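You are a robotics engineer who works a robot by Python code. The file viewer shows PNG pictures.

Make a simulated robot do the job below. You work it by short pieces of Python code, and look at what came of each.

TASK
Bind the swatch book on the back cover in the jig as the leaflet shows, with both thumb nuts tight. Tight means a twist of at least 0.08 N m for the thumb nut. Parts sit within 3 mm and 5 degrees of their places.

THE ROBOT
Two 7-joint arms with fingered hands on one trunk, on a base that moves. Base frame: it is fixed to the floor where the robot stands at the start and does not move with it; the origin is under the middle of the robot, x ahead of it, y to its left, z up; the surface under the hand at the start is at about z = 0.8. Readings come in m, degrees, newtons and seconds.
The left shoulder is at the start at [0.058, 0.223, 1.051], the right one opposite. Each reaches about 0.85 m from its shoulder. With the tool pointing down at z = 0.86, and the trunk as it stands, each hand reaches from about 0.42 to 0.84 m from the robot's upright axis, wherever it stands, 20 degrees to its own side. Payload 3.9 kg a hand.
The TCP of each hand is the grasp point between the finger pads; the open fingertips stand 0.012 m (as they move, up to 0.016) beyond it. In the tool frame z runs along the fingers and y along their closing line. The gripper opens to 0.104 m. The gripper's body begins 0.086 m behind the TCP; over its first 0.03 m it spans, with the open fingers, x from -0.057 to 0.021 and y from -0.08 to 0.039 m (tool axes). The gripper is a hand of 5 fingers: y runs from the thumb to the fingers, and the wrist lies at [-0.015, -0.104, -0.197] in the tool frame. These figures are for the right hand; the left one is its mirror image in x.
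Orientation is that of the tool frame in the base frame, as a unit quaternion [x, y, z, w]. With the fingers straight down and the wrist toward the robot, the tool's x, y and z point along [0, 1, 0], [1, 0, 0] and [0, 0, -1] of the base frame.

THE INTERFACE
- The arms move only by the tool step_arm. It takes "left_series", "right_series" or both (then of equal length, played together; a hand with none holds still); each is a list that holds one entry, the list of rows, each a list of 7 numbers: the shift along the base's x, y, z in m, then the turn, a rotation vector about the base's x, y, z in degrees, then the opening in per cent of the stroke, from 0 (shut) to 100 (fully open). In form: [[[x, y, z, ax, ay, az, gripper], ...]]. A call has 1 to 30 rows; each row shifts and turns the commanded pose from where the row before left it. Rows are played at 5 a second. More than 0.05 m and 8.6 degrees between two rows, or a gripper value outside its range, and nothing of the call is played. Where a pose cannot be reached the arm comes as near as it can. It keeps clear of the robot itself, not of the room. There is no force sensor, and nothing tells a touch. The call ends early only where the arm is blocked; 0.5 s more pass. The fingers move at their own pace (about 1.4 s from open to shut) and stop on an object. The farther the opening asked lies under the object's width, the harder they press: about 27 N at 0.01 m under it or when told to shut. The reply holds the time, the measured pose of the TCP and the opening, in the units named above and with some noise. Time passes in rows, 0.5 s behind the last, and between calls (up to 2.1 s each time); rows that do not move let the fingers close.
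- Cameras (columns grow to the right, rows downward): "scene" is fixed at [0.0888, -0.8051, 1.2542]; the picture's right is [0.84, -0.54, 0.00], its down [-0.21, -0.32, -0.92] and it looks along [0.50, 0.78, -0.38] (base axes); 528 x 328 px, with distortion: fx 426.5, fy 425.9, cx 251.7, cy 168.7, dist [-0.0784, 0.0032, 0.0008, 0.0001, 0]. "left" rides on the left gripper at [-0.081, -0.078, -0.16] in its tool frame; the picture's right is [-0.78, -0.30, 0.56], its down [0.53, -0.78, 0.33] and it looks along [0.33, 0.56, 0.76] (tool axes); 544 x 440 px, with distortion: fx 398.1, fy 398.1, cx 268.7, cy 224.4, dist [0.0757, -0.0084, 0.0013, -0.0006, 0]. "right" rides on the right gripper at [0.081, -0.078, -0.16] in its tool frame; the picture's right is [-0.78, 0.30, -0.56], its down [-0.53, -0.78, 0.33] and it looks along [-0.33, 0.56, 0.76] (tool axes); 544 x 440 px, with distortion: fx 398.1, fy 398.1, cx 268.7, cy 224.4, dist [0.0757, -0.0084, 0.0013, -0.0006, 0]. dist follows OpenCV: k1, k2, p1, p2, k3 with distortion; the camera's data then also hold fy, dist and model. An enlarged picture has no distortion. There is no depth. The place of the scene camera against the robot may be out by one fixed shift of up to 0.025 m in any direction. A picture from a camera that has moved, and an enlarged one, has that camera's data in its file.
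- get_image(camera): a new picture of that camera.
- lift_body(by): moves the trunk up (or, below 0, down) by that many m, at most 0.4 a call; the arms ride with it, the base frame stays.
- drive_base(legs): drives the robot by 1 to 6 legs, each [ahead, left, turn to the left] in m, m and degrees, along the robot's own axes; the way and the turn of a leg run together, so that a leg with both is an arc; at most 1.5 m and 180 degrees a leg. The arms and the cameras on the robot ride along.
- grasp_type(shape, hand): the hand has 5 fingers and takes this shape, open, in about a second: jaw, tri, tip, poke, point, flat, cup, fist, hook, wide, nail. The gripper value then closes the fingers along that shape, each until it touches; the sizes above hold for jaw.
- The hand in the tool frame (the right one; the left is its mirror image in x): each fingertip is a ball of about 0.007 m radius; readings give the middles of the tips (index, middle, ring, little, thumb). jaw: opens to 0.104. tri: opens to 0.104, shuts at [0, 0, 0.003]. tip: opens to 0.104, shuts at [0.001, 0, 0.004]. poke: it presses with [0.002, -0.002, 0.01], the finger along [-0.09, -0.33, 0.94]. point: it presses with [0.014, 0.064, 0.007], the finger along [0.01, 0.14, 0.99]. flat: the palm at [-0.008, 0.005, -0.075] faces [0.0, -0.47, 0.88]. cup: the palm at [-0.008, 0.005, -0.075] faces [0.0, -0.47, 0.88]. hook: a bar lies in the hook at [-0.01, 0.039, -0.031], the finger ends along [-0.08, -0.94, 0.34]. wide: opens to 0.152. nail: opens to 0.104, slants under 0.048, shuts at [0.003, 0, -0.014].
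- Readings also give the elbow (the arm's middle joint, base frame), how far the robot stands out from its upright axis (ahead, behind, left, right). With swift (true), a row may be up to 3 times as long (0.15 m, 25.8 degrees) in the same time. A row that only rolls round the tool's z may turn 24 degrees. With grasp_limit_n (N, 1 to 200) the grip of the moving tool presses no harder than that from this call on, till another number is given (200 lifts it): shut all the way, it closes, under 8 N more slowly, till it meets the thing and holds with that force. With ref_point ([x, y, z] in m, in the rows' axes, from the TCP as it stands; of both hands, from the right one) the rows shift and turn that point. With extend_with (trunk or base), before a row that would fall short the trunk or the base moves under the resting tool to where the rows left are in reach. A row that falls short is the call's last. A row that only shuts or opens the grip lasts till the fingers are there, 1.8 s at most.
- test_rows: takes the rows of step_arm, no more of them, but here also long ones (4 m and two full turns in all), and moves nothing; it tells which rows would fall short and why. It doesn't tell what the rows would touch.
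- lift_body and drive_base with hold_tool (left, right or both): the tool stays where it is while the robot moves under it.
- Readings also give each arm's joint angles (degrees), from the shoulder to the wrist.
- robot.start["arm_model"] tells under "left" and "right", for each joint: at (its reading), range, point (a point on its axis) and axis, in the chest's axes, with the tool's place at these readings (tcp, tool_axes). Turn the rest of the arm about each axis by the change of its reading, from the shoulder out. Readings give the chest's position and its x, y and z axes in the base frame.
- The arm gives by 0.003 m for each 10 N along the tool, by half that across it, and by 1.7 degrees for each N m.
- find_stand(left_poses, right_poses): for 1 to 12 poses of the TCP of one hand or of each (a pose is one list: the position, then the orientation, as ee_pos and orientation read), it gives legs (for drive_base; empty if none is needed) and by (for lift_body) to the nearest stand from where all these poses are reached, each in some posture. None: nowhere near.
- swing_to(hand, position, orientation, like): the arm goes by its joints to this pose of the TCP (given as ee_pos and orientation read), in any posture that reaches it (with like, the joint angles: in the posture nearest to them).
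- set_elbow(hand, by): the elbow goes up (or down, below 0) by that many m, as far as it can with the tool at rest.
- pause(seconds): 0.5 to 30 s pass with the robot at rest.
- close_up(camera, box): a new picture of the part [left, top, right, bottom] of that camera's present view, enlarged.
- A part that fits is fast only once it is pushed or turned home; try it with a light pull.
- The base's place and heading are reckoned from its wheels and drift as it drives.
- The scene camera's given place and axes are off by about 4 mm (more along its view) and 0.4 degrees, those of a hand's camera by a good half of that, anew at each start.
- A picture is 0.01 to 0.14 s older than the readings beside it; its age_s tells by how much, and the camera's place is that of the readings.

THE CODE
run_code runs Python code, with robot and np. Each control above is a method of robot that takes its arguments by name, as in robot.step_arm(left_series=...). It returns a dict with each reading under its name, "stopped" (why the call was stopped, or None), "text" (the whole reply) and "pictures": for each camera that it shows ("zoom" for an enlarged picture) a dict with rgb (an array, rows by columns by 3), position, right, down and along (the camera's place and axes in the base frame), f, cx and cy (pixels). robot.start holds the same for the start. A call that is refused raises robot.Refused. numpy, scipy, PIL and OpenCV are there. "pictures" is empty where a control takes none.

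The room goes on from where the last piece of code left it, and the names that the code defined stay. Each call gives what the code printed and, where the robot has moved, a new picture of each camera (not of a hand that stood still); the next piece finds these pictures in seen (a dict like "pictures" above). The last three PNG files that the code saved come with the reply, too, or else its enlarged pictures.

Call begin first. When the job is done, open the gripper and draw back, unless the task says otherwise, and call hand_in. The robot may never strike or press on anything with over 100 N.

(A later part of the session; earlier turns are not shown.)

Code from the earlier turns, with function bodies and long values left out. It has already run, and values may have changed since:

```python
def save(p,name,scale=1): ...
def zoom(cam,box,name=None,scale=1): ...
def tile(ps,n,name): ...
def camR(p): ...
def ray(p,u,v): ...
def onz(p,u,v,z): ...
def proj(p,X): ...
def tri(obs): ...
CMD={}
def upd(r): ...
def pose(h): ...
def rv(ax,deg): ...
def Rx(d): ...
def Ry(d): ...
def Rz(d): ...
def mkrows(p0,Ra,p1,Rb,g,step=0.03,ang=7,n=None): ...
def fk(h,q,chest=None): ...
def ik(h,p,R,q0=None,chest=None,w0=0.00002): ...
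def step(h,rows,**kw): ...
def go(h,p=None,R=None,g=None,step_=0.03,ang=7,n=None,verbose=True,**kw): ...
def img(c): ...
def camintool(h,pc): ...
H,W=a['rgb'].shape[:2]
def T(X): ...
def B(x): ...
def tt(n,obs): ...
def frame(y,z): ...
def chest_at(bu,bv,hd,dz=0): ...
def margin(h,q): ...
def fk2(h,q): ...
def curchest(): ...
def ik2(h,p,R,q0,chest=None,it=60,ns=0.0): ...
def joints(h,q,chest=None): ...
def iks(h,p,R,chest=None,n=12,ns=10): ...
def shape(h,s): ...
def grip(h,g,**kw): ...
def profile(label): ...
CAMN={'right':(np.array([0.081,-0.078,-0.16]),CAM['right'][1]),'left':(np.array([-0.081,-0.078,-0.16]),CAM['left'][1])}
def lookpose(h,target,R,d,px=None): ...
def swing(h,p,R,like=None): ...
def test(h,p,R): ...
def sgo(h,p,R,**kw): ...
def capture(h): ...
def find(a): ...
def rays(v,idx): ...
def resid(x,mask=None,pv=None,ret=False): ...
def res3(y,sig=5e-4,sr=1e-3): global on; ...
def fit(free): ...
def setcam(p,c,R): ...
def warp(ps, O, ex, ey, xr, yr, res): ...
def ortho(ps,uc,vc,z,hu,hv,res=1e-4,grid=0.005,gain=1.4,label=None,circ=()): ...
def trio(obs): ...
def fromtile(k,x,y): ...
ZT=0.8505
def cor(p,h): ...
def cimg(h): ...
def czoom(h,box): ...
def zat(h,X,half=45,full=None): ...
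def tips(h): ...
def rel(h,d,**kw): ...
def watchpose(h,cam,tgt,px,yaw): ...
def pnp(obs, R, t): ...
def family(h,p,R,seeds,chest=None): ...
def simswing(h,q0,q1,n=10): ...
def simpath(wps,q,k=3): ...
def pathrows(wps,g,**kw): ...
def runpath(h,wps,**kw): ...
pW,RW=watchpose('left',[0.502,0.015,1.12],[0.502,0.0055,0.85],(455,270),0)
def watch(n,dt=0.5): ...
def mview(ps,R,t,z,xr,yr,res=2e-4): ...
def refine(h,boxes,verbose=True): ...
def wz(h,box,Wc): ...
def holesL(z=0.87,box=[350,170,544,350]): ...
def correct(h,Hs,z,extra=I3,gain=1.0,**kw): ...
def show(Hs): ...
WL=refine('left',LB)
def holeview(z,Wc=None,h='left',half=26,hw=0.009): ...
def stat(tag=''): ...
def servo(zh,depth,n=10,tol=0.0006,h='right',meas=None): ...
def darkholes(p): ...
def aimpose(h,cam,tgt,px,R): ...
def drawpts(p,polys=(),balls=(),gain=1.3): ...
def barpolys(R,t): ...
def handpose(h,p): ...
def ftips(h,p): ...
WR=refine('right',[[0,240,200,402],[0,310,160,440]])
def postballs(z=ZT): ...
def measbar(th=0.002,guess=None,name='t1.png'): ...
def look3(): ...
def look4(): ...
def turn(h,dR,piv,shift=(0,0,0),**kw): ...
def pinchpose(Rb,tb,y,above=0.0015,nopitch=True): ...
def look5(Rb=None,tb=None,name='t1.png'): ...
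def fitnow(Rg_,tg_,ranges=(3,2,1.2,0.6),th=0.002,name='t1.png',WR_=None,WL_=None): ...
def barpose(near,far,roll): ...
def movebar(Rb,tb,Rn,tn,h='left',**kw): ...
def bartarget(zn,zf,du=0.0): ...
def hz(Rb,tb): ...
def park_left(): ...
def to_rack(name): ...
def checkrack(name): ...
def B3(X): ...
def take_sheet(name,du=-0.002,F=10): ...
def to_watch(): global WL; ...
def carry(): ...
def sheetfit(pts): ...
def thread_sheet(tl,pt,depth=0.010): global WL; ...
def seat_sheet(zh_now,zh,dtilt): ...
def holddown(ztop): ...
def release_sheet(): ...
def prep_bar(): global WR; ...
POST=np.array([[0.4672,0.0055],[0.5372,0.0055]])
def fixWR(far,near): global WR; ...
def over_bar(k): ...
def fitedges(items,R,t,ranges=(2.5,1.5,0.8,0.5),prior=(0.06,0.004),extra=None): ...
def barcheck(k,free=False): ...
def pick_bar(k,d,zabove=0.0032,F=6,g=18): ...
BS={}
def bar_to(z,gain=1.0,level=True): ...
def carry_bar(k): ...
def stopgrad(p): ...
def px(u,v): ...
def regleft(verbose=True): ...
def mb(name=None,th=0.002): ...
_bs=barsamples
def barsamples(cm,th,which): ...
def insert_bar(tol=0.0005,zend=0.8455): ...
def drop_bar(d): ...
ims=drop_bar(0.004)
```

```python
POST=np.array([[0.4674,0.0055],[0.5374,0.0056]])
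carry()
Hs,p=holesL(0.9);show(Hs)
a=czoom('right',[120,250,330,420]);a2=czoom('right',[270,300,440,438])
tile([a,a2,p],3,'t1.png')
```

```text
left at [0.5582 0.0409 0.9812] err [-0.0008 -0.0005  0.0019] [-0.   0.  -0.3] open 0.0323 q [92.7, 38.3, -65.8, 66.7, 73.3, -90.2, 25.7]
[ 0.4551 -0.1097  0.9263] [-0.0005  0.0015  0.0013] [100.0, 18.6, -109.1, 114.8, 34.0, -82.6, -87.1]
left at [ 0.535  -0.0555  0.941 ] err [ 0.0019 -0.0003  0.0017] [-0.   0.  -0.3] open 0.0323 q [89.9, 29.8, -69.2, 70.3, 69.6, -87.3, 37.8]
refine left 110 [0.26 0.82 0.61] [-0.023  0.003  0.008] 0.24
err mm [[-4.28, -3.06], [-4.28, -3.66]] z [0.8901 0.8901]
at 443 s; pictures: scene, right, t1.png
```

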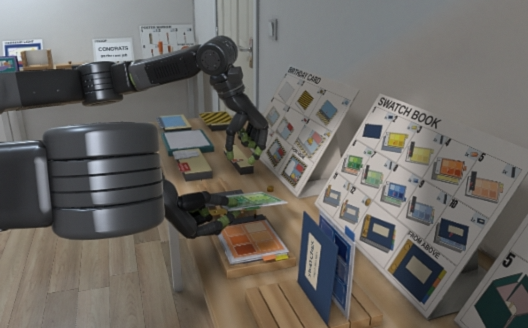

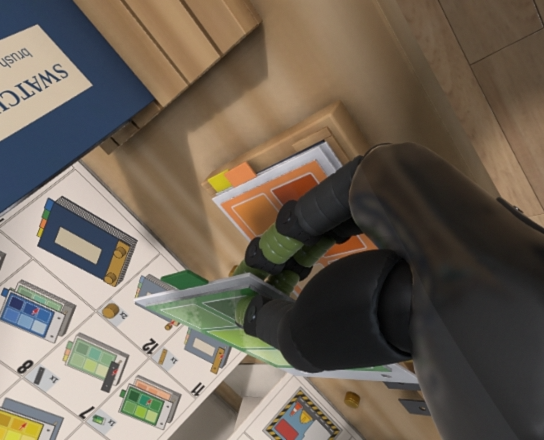

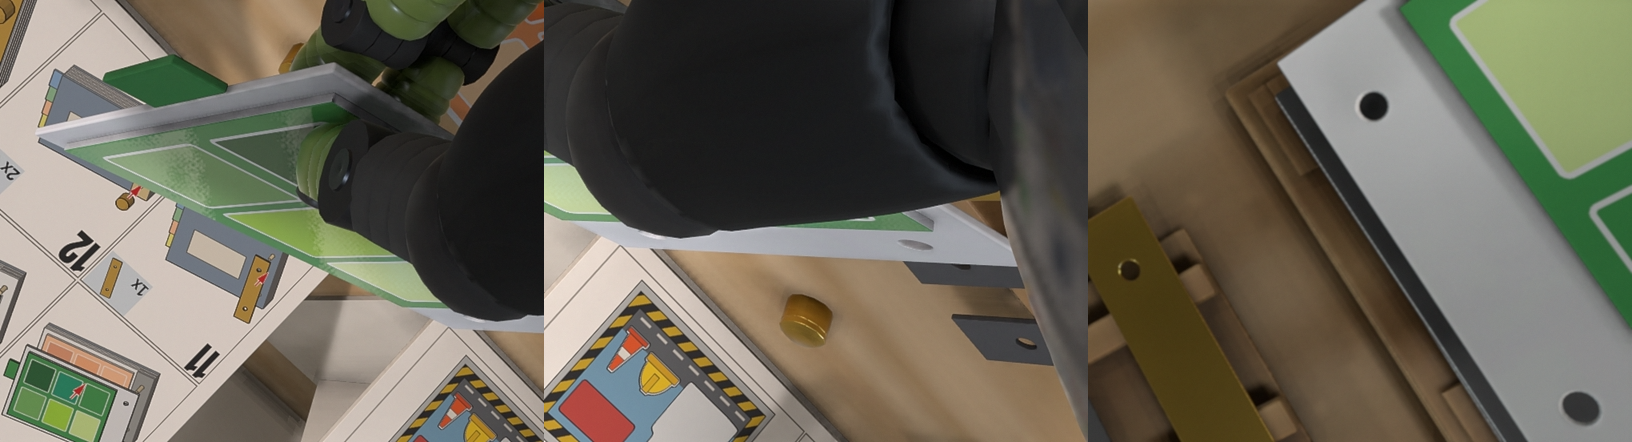

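```python
tl,pt=sheetfit([(37,134),(334,68),(653-W,235),(916-W,244)])
thread_sheet(tl,pt,depth=0.009)
```

```text
tilt 16.8 pitch 0.6 holes [0.4634 0.0019 0.8894] [0.5334 0.0018 0.8886] [-0.8 -0.4  0.4  0.2  2.   0.4  2.   1.  -0.2 -0.6  0.9 -3.3]
refine left 109 [0.86 0.99 1.07] [-0.06  -0.022  0.077] 0.26
err mm [[3.34, 1.38], [3.33, -0.2]] z [0.8642 0.8642]
err mm [[0.9, -0.84], [0.9, -1.18]] z [0.8537 0.8537]
err mm [[-0.13, 0.51], [-0.13, 0.73]] z [0.8565 0.8565]
err mm [[0.82, -0.0], [0.82, -0.42]] z [0.8552 0.8552]
err mm [[-3.13, 1.82], [-3.14, 3.26]] z [0.8548 0.8548]
err mm [[-0.6, -0.12], [-0.6, 0.04]] z [0.8553 0.8553]
True
 452.4 [[-0.85, -0.04], [-0.85, 0.54]] 0.8475 ft [[8.1, 5.4, 4.0], [-9.0, 7.6, 2.5], [-0.3, -7.1, 3.1]] rot [-0.2 -0.2  0.3]
[ 0.4595 -0.1128  0.8701]
at 452 s; pictures: scene, right, t1.png
```

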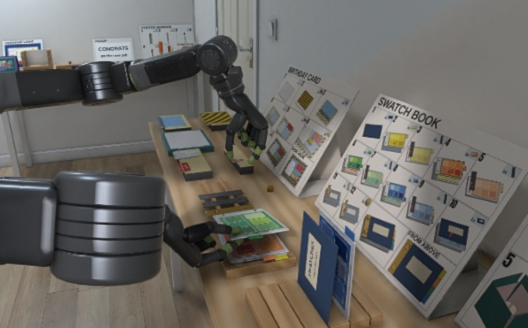

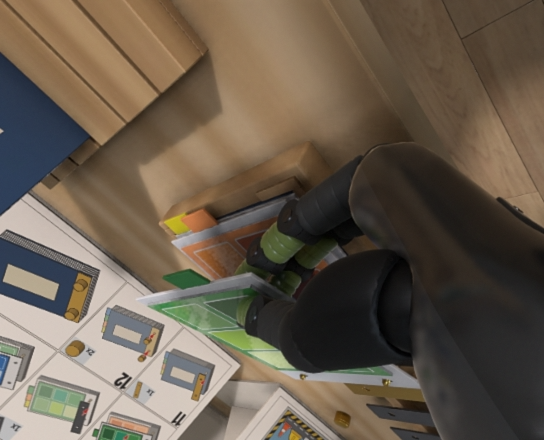

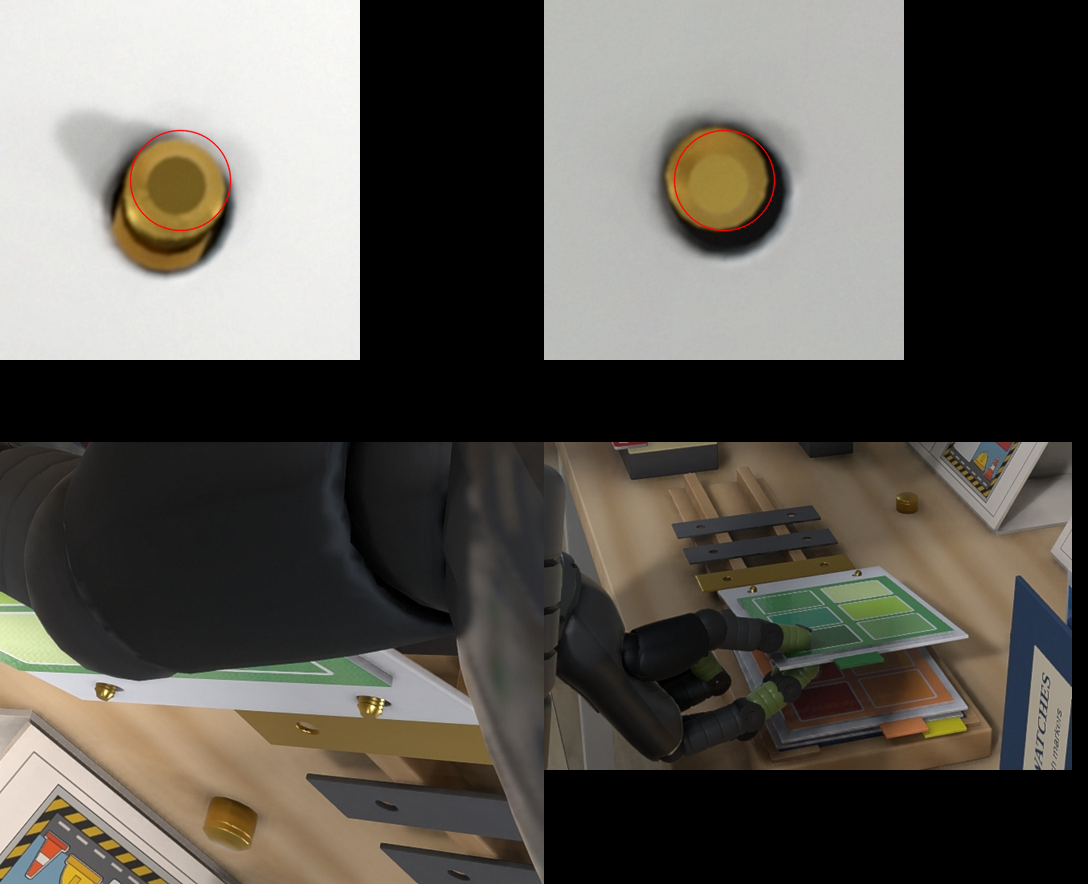

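```python
rel('right',[0.0005,0,0],verbose=False)
ims=seat_sheet(0.847,0.8375,4.6)
tile(ims,2,'t1.png')
def holddown(ztop):
    go('left',B([0.498,0.02,0.90]),RW,g=2,verbose=False)
    go('left',B([0.496,0.008,0.87]),RW,verbose=False)
    go('left',B([0.496,0.008,ztop+0.013]),RW,step_=0.005);upd(robot.pause(seconds=0.5));print(tips('left')[[0,4]])
    return [czoom('right',[270,300,440,438]),zoom('scene',[190,180,290,250]),czoom('left',[200,190,400,352])]
tile(holddown(0.8385),3,'t2.png')
```

```text
right at [ 0.4177 -0.2246  0.8709] err [0.002  0.0012 0.0009] [-0.2 -0.3  0.1] open 0.0 q [93.6, 17.3, -113.2, 110.5, 25.3, -79.6, -84.5]
[ 0.46   -0.1105  0.87  ]
left at [ 0.4806 -0.1215  0.8542] err [-0.0006 -0.0009  0.0027] [-0.   0.  -0.3] open 0.0019 q [81.5, 25.6, -73.6, 79.1, 62.5, -82.0, 51.4]
[[0.5008 0.006  0.8479]
 [0.4857 0.0062 0.8548]]
at 459 s; pictures: scene, right, left, t1.png, t2.png
```

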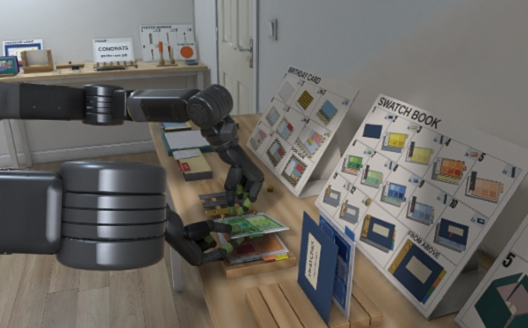

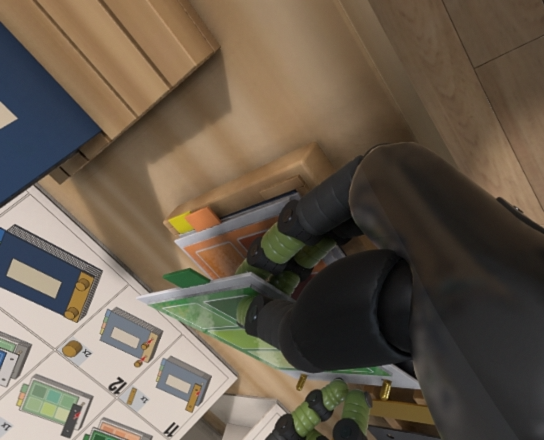

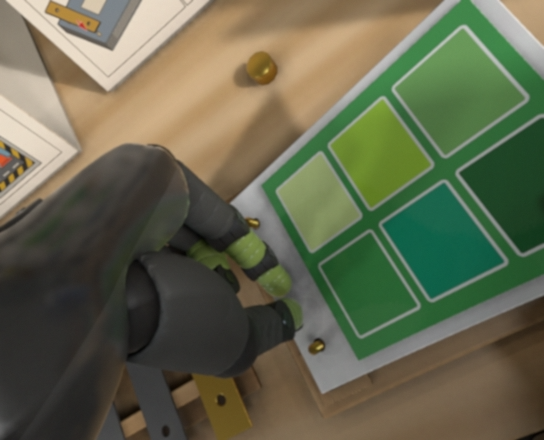

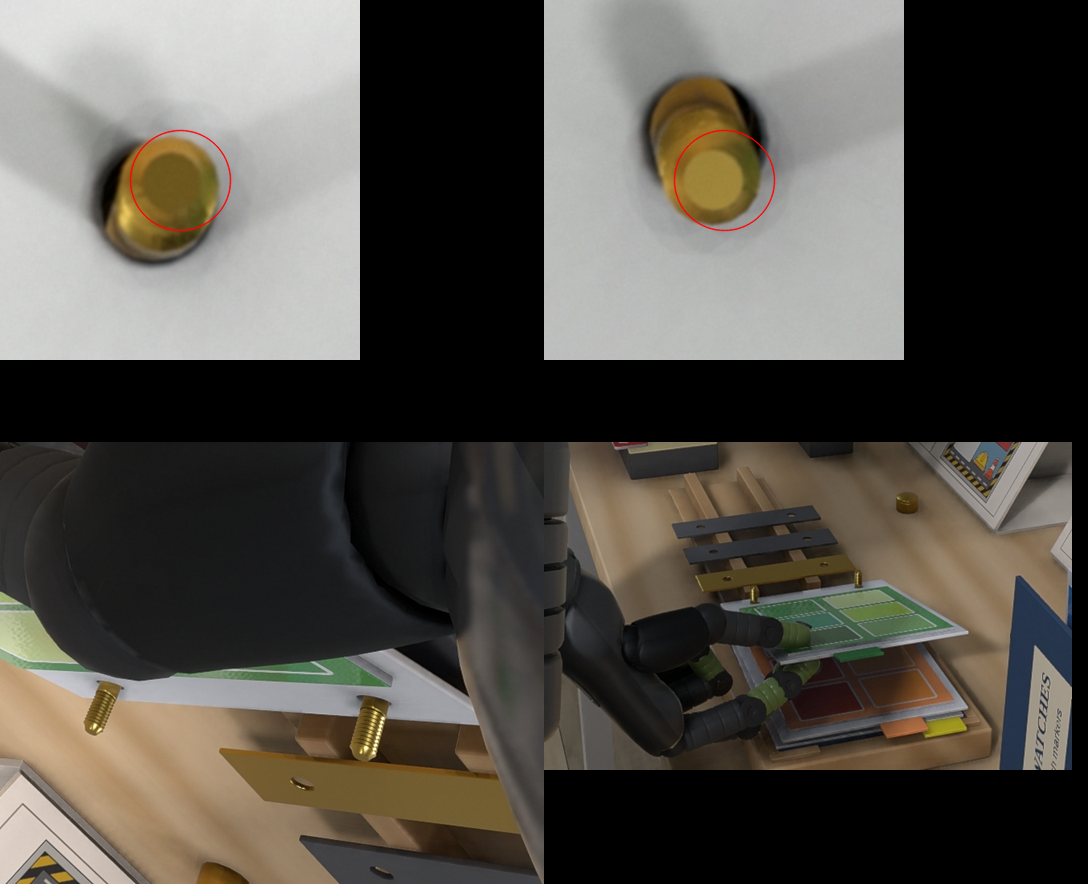

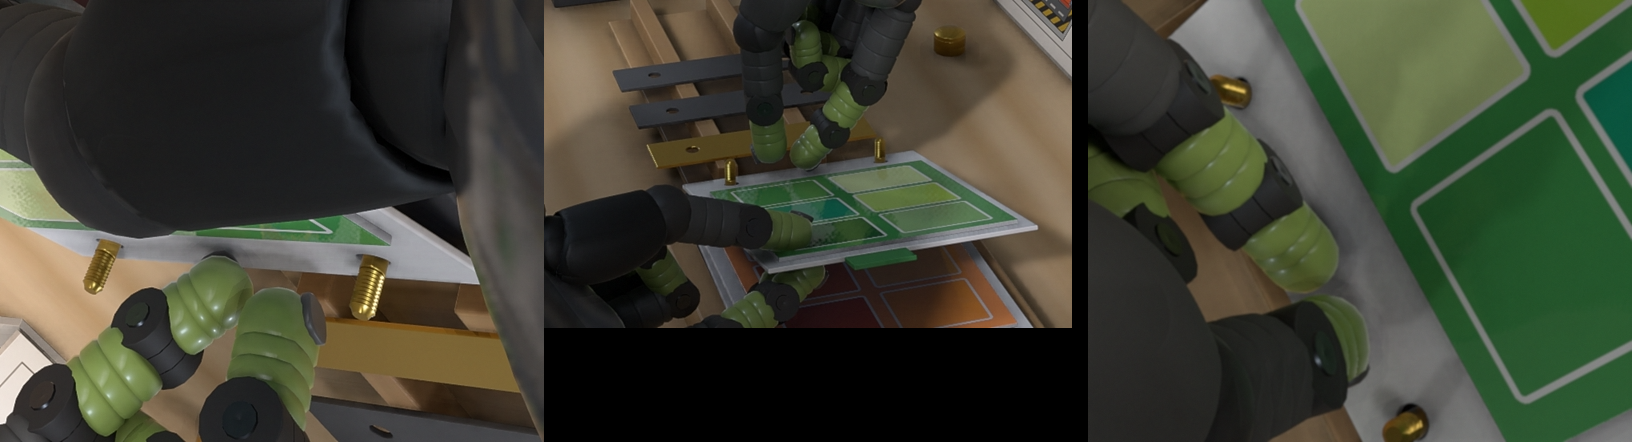

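```python
rel('left',[0,0,-0.001],verbose=False)
release_sheet()
import shutil;shutil.copy('t1.png','t0.png')
c,b=prep_bar()
def offs(h):
    p=img(h);R=camR(p)@CAMN[h][1].T;return T(np.array(p['position'])-R@CAMN[h][0]-CMD[h][0]),T(pose(h)[0]-CMD[h][0])
print(offs('left'),offs('right'))
print('true left - cmd',T(handpose('left',setcam(img('left'),*WL))[0]-CMD['left'][0]))
```

```text
right at [ 0.332  -0.1522  0.8764] err [0.0017 0.002  0.0001] [-0.1 -0.3  0.1] open 0.0058 q [95.3, 20.0, -112.4, 127.4, 27.3, -74.2, -87.1]
left at [ 0.5324 -0.056   0.941 ] err [-0.0007 -0.0008  0.0017] [-0.2  0.3 -0.3] open 0.03 q [89.4, 29.8, -68.7, 70.7, 69.4, -87.4, 38.0]
refine left 121 [-0.4   0.12  0.73] [ 0.032  0.008 -0.008] 0.25
(array([-0.0003,  0.0014,  0.0035]), array([-0.0005, -0.0013,  0.0018])) (array([ 0.0016,  0.0011, -0.0003]), array([ 0.0011,  0.0026, -0.0001]))
true left - cmd [-0.0006  0.0002  0.0021]
at 469 s; pictures: scene, right, left, t0.png, t1.png
```

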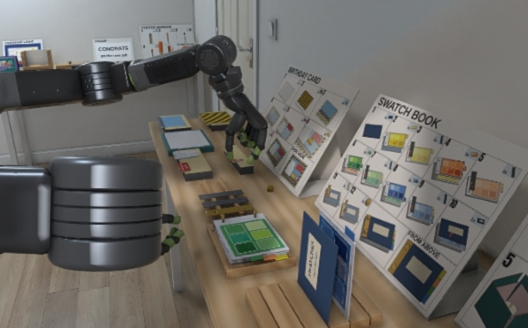

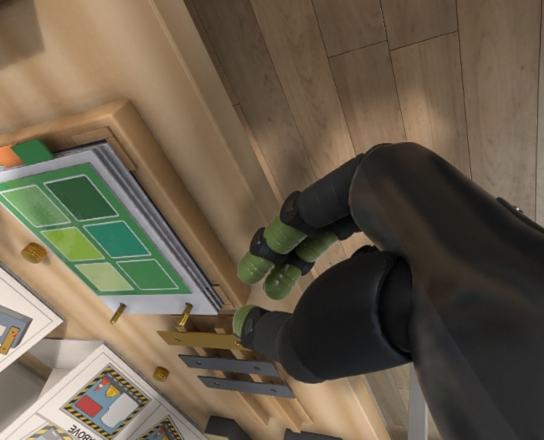

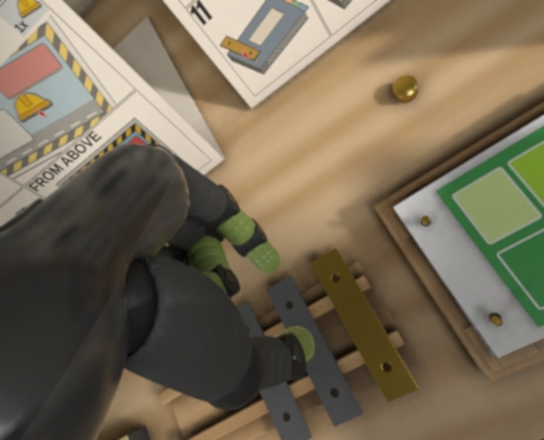

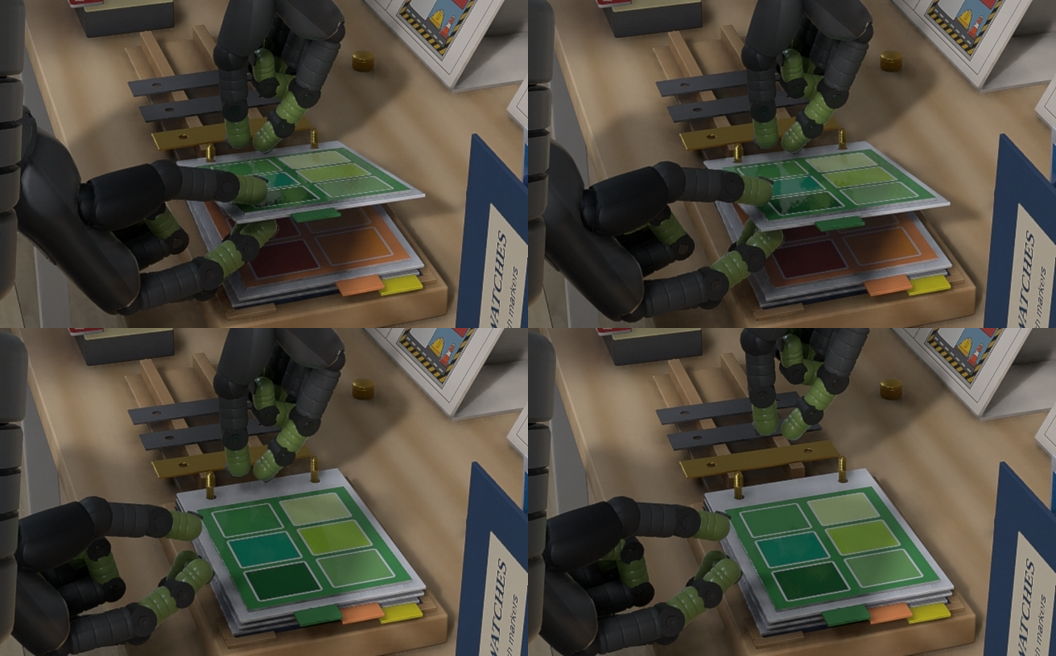

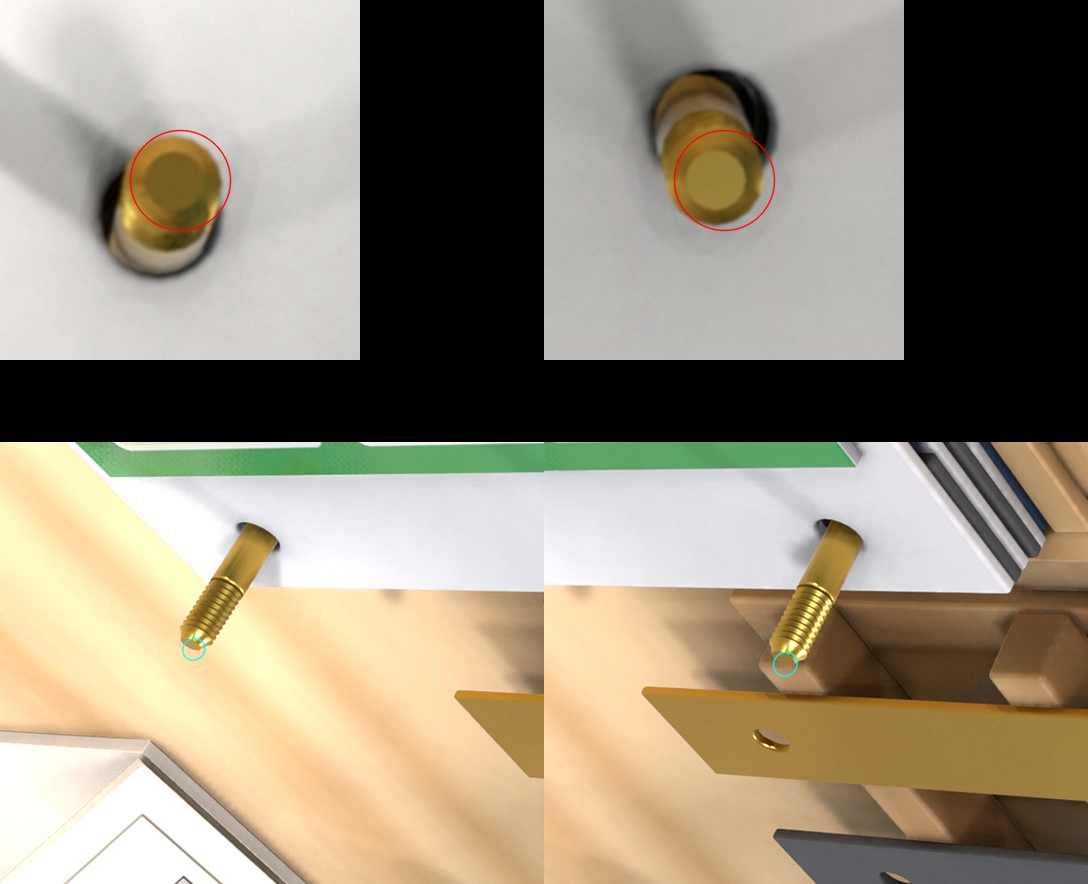

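```python
POST=np.array([[0.4674,0.0059],[0.5373,0.0059]])
CMD['left']=(CMD['left'][0]+B([-0.0003,0,0.0021]),CMD['left'][1])
CMD['right']=(CMD['right'][0]+B([0.0008,0.0014,0]),CMD['right'][1])
fixWR((194,645-H),(785-W,660-H))
im,d=over_bar(2);print(offs('left'));save(im,'t1.png')
```

```text
[-0.      0.0004  0.0003  0.0004 -0.0003  0.0004] [-0.  0.  0.  0.]
left at [0.531  0.0112 0.9501] err [-0.0004 -0.0017  0.0001] [ 0.2  0.3 -0.1] open 0.03 q [81.7, 46.6, -59.7, 81.1, 86.3, -72.2, -14.9]
left at [0.5289 0.0315 0.9004] err [ 0.0005 -0.0003  0.0004] [-0.1  0.1 -0.2] open 0.03 q [80.7, 36.1, -56.8, 53.7, 101.7, -92.5, -73.9]
left at [0.5299 0.0333 0.8384] err [0.0013 0.001  0.0004] [ 0.   0.2 -0.2] open 0.0273 q [75.9, 35.3, -58.9, 51.2, 101.7, -87.2, -78.8]
fit (62, 0.063) bar [0.5013 0.1668 0.817 ] yaw -0.3 hand rel bar [ 1.8  1.5 21.8] tips [[1.5, -19.7, 17.6], [0.8, 23.5, 19.1]]
(array([0.0028, 0.0001, 0.0025]), array([0.0011, 0.0012, 0.0005]))
at 475 s; pictures: scene, left, t1.png
```

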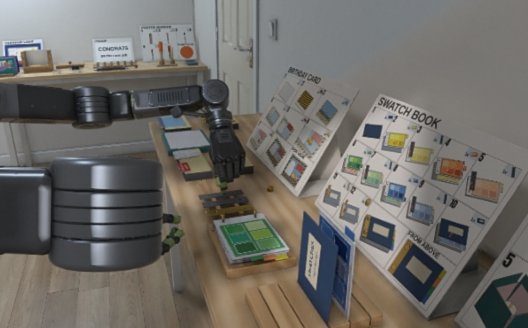

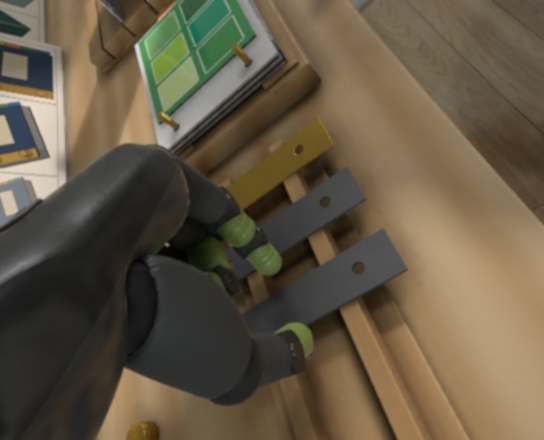

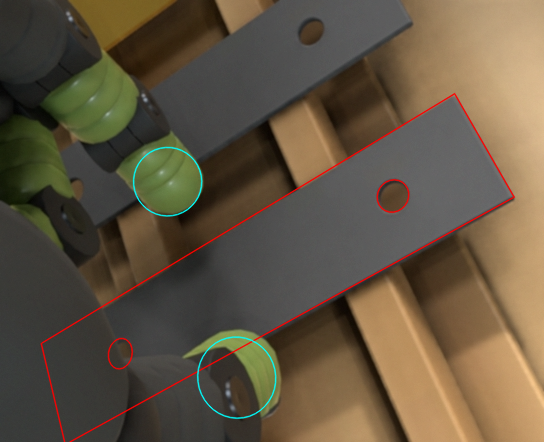

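```python
pick_bar(2,d,zabove=0.003);print(offs('left'))
```

```text
fit (63, 0.059) bar [0.5014 0.1666 0.817 ] yaw -0.2 hand rel bar [-0.7 -0.1  3.5] tips [[-1.1, -21.5, 0.1], [-1.7, 21.7, 0.1]]
0.0195 [-0.0004, 0.0165, 0.0043] [-0.0013, -0.0186, 0.0036]
fit (63, 0.072) bar [0.5013 0.1656 0.817 ] yaw -0.4 hand rel bar [-0.6  0.9  3.5] tips [[-1.1, -15.7, -0.3], [-1.9, 19.4, -0.7]]
0.0186
(array([0.0017, 0.0011, 0.0022]), array([ 0.0005, -0.0008,  0.0014]))
at 482 s; pictures: scene, left, t1.png
```

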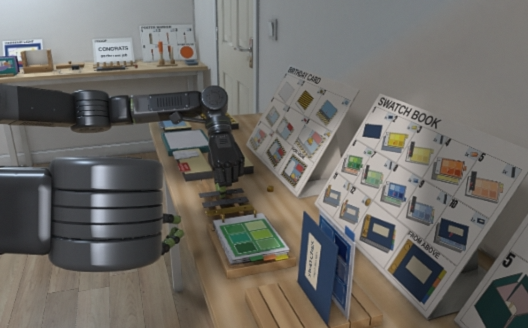

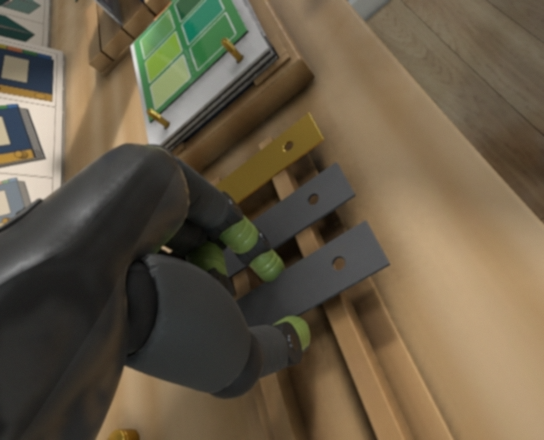

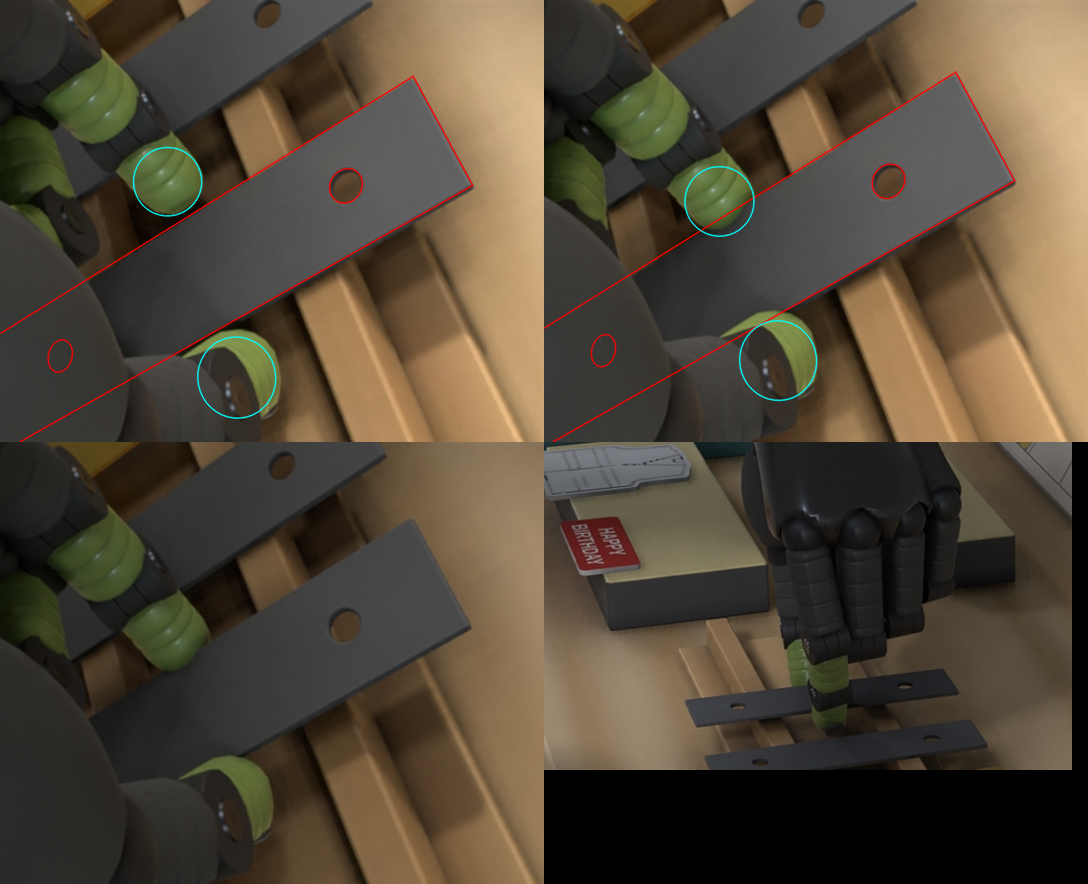

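```python
carry_bar(2)
Hs=mb();bar_to(0.8545);Hs=mb('t1.png')
```

```text
reg [ 0.6 -0.6] 0.98 fit (86, 0.064) roll -0.6 pitch -0.3 err [[1.74, -1.9], [1.83, -1.16]] z [0.8589 0.8593] open 0.0212
reg [-0.2 -0.2] 0.96 fit (149, 0.033) roll 0.5 pitch 1.6 err [[-1.5, 1.18], [-1.43, 0.55]] z [0.8565 0.8545] open 0.0212
at 489 s; pictures: scene, left, t1.png
```

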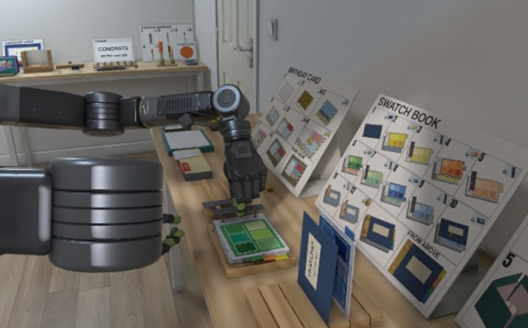

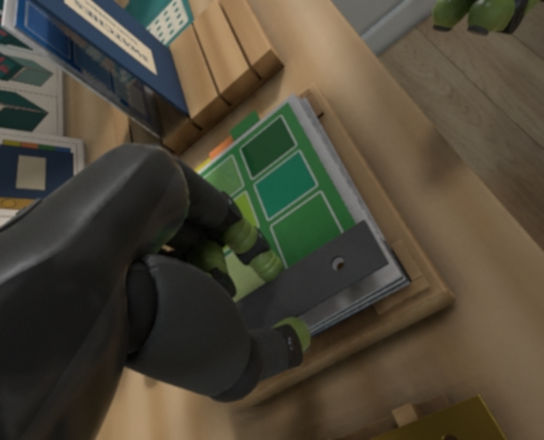

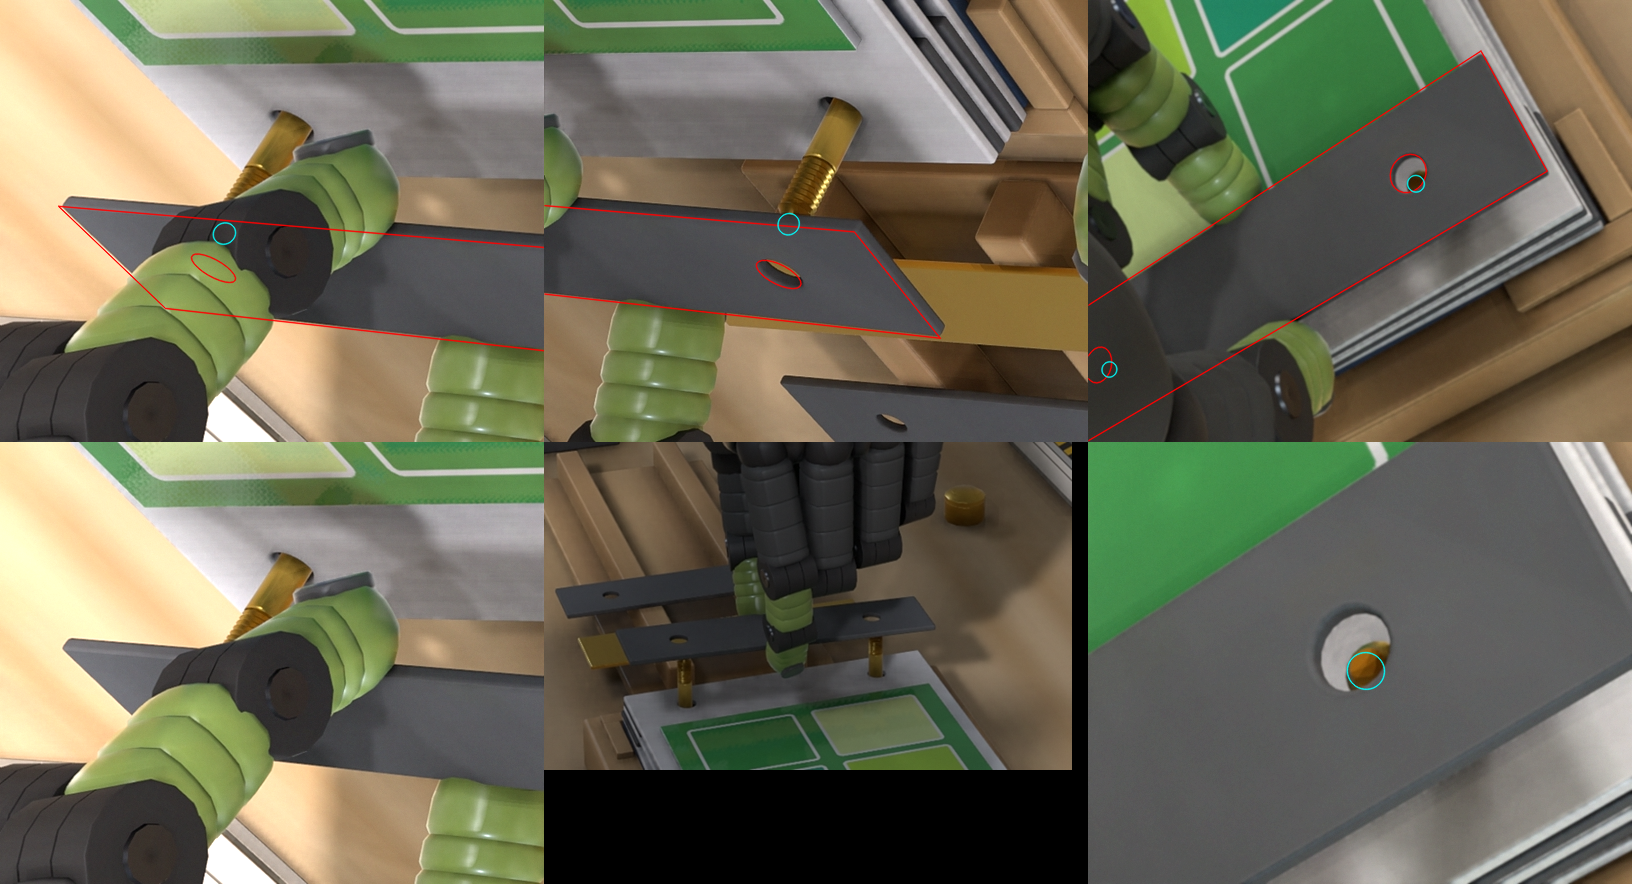

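```python
insert_bar(zend=0.8465)
```

```text
reg [-0.2 -0.2] 0.96 fit (149, 0.038) roll 0.6 pitch 1.6 err [[-1.5, 1.18], [-1.43, 0.54]] z [0.8565 0.8545] open 0.0212
reg [ 0.8 -0.1] 0.97 fit (150, 0.034) roll -0.5 pitch 0.5 err [[0.83, 0.16], [0.92, 0.17]] z [0.8529 0.8524] open 0.0217
reg [ 0.8 -0.9] 0.97 fit (148, 0.037) roll 0.9 pitch 0.5 err [[0.42, -0.8], [0.51, -0.03]] z [0.8523 0.8516] open 0.02
reg [ 0.6 -0.2] 0.95 fit (144, 0.046) roll -0.5 pitch 0.1 err [[-0.23, 1.27], [-0.15, -0.26]] z [0.8526 0.8525] open 0.02
reg [ 1.1 -1. ] 0.98 fit (151, 0.038) roll 0.6 pitch -0.0 err [[0.38, -1.42], [0.48, -0.72]] z [0.8532 0.8533] open 0.0201
reg [0.6 0.2] 0.96 fit (145, 0.045) roll -0.2 pitch 0.7 err [[-0.7, 1.75], [-0.61, 1.19]] z [0.8526 0.8518] open 0.0205
reg [ 0.5 -0. ] 0.97 fit (147, 0.046) roll -0.0 pitch 0.4 err [[-0.26, -0.11], [-0.17, -0.19]] z [0.853  0.8525] open 0.0184
not centred
reg [ 0.5 -0. ] 0.97 fit (147, 0.046) roll -0.0 pitch 0.4 err [[-0.26, -0.1], [-0.16, -0.2]] z [0.853  0.8525] open 0.0184
at 498 s; pictures: scene, t1.png
```

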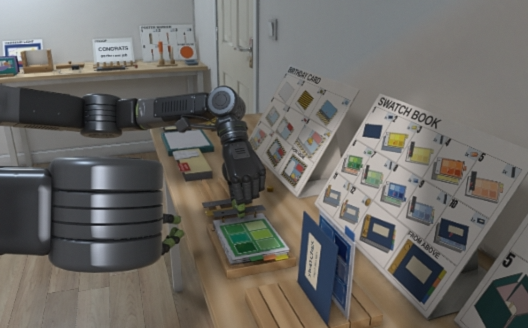

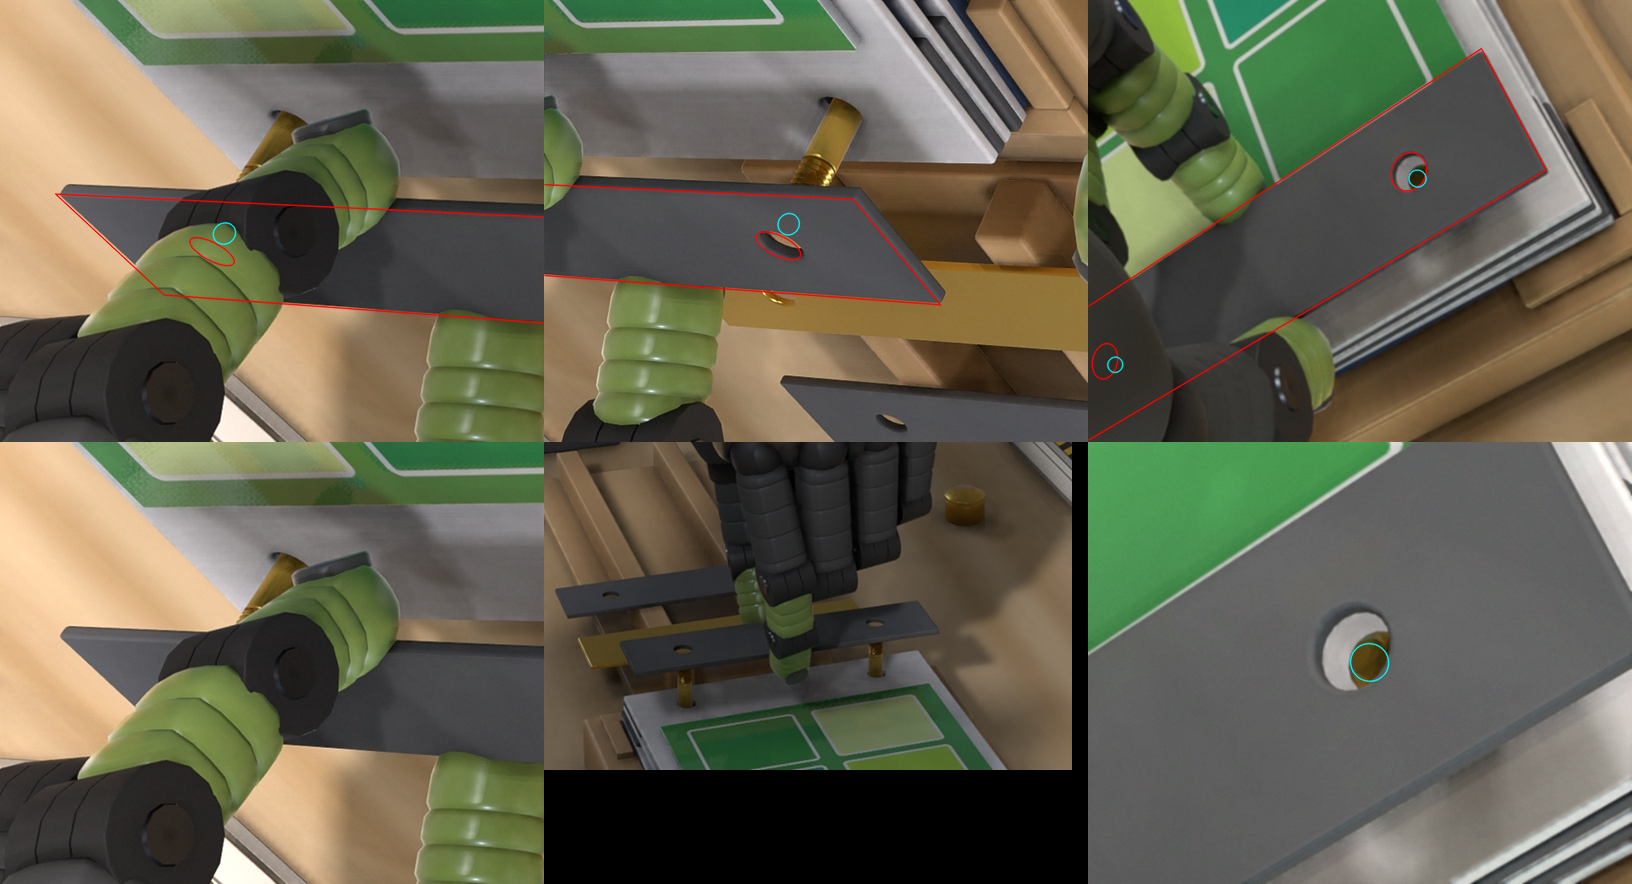

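```python
def insert_bar(tol=0.0006,zend=0.8455):
    Hs=mb()
    for i in range(11):
        if np.linalg.norm(Hs[:,:2]-POST,axis=1).max()<tol and Hs[:,2].max()<0.8538: break
        if i==10: print('not centred');mb('t1.png');return False
        bar_to(0.8528,0.5);Hs=mb()
    n=0
    while Hs[:,2].max()>zend and n<8:
        e=(POST-Hs[:,:2]).mean(0)*0.35;n+=1
        rel('left',[e[0],e[1],-0.0015],n=2,verbose=False);upd(robot.pause(seconds=0.5));Hs=mb()
        if abs(Hs[0,2]-Hs[1,2])>0.0022: print('uneven');mb('t1.png');return False
    mb('t1.png');return True
insert_bar(zend=0.8465)
```

```text
reg [ 0.5 -0. ] 0.97 fit (146, 0.049) roll -0.0 pitch 0.4 err [[-0.26, -0.1], [-0.17, -0.2]] z [0.853  0.8525] open 0.0184
reg [0.4 0.1] 0.96 fit (145, 0.044) roll 0.2 pitch 0.4 err [[-0.09, -0.57], [0.01, -0.19]] z [0.8521 0.8517] open 0.0196
reg [ 0.5 -0.6] 0.97 fit (148, 0.047) roll 0.3 pitch 0.8 err [[-0.6, -1.31], [-0.52, 0.31]] z [0.8508 0.8498] open 0.0196
reg [ 0.3 -0.9] 0.99 fit (138, 0.062) roll 0.1 pitch 1.0 err [[-0.91, -0.73], [-0.82, -0.5]] z [0.8496 0.8484] open 0.0195
reg [ 0.6 -0.5] 0.99 fit (132, 0.054) roll 0.1 pitch -0.5 err [[0.17, -0.58], [0.26, 0.34]] z [0.8475 0.8481] open 0.0195
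reg [0.6 0. ] 0.98 fit (140, 0.105) roll 4.0 pitch -1.8 err [[0.13, 0.31], [0.2, 0.64]] z [0.8462 0.8484] open 0.0195
uneven
reg [0.6 0. ] 0.98 fit (142, 0.101) roll 4.3 pitch -1.8 err [[0.12, 0.31], [0.18, 0.63]] z [0.8462 0.8485] open 0.0195
at 505 s; pictures: scene, left, t1.png
```

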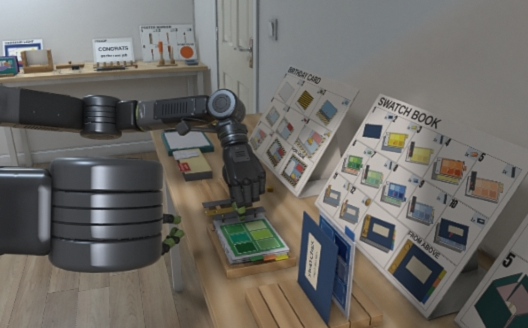

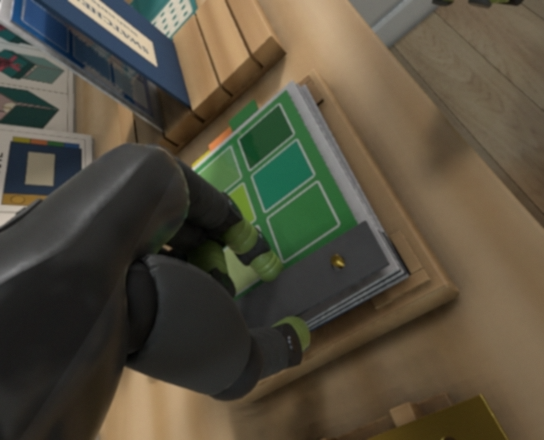

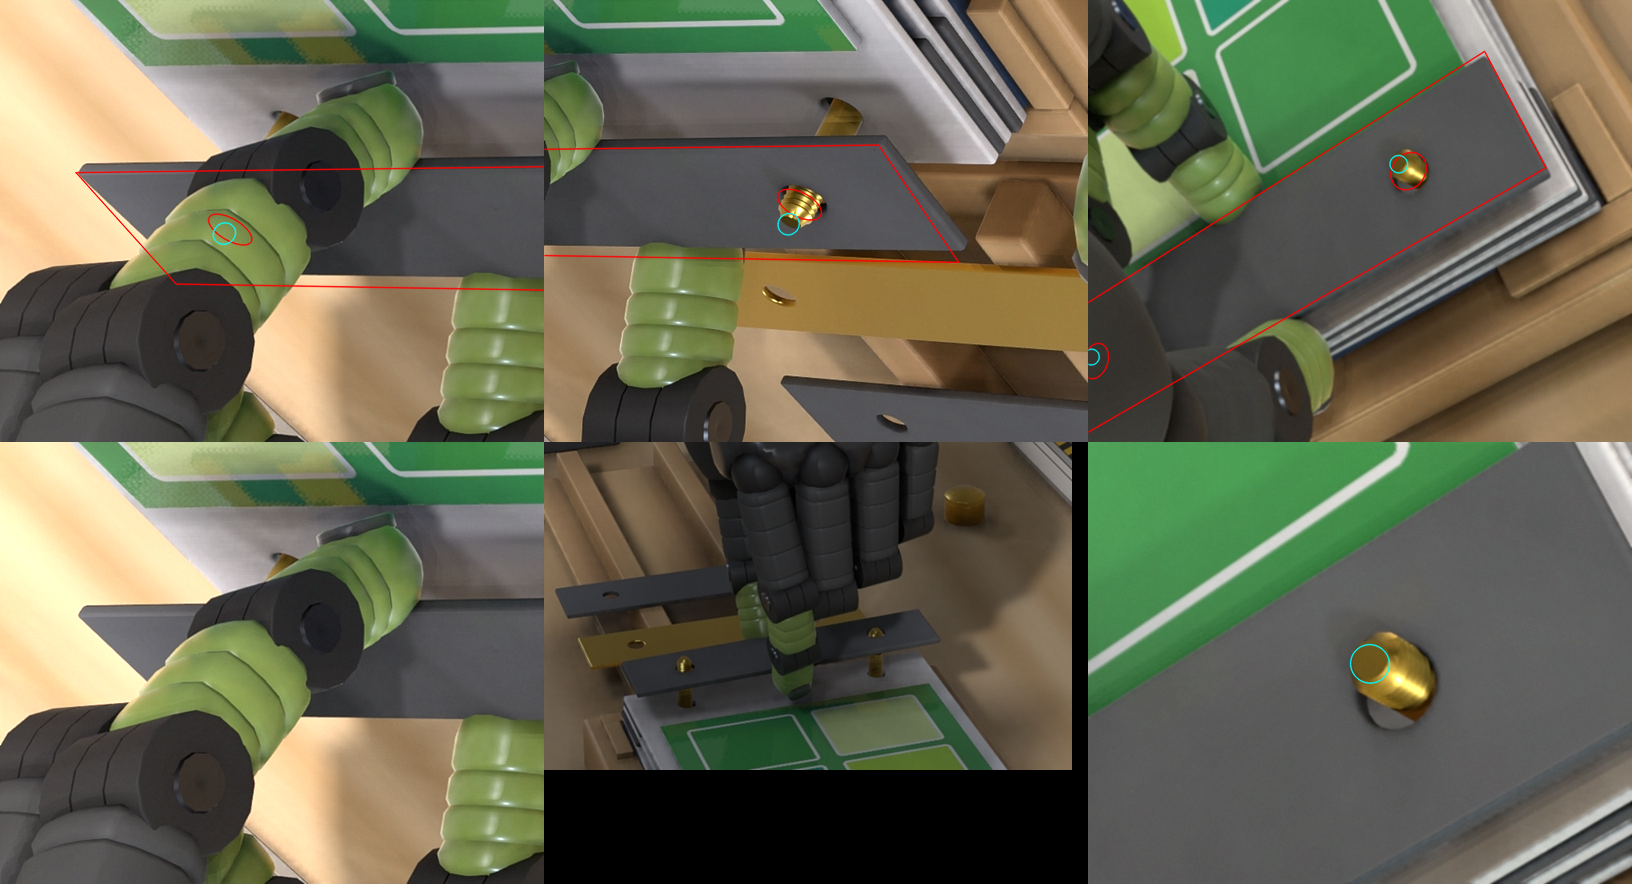

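```python
rel('left',[0,-0.0003,-0.0015],n=2,verbose=False);upd(robot.pause(seconds=0.5))
ims=drop_bar(0)
tile(ims,3,'t1.png')
```

```text
at 510 s; pictures: scene, left, t1.png
```

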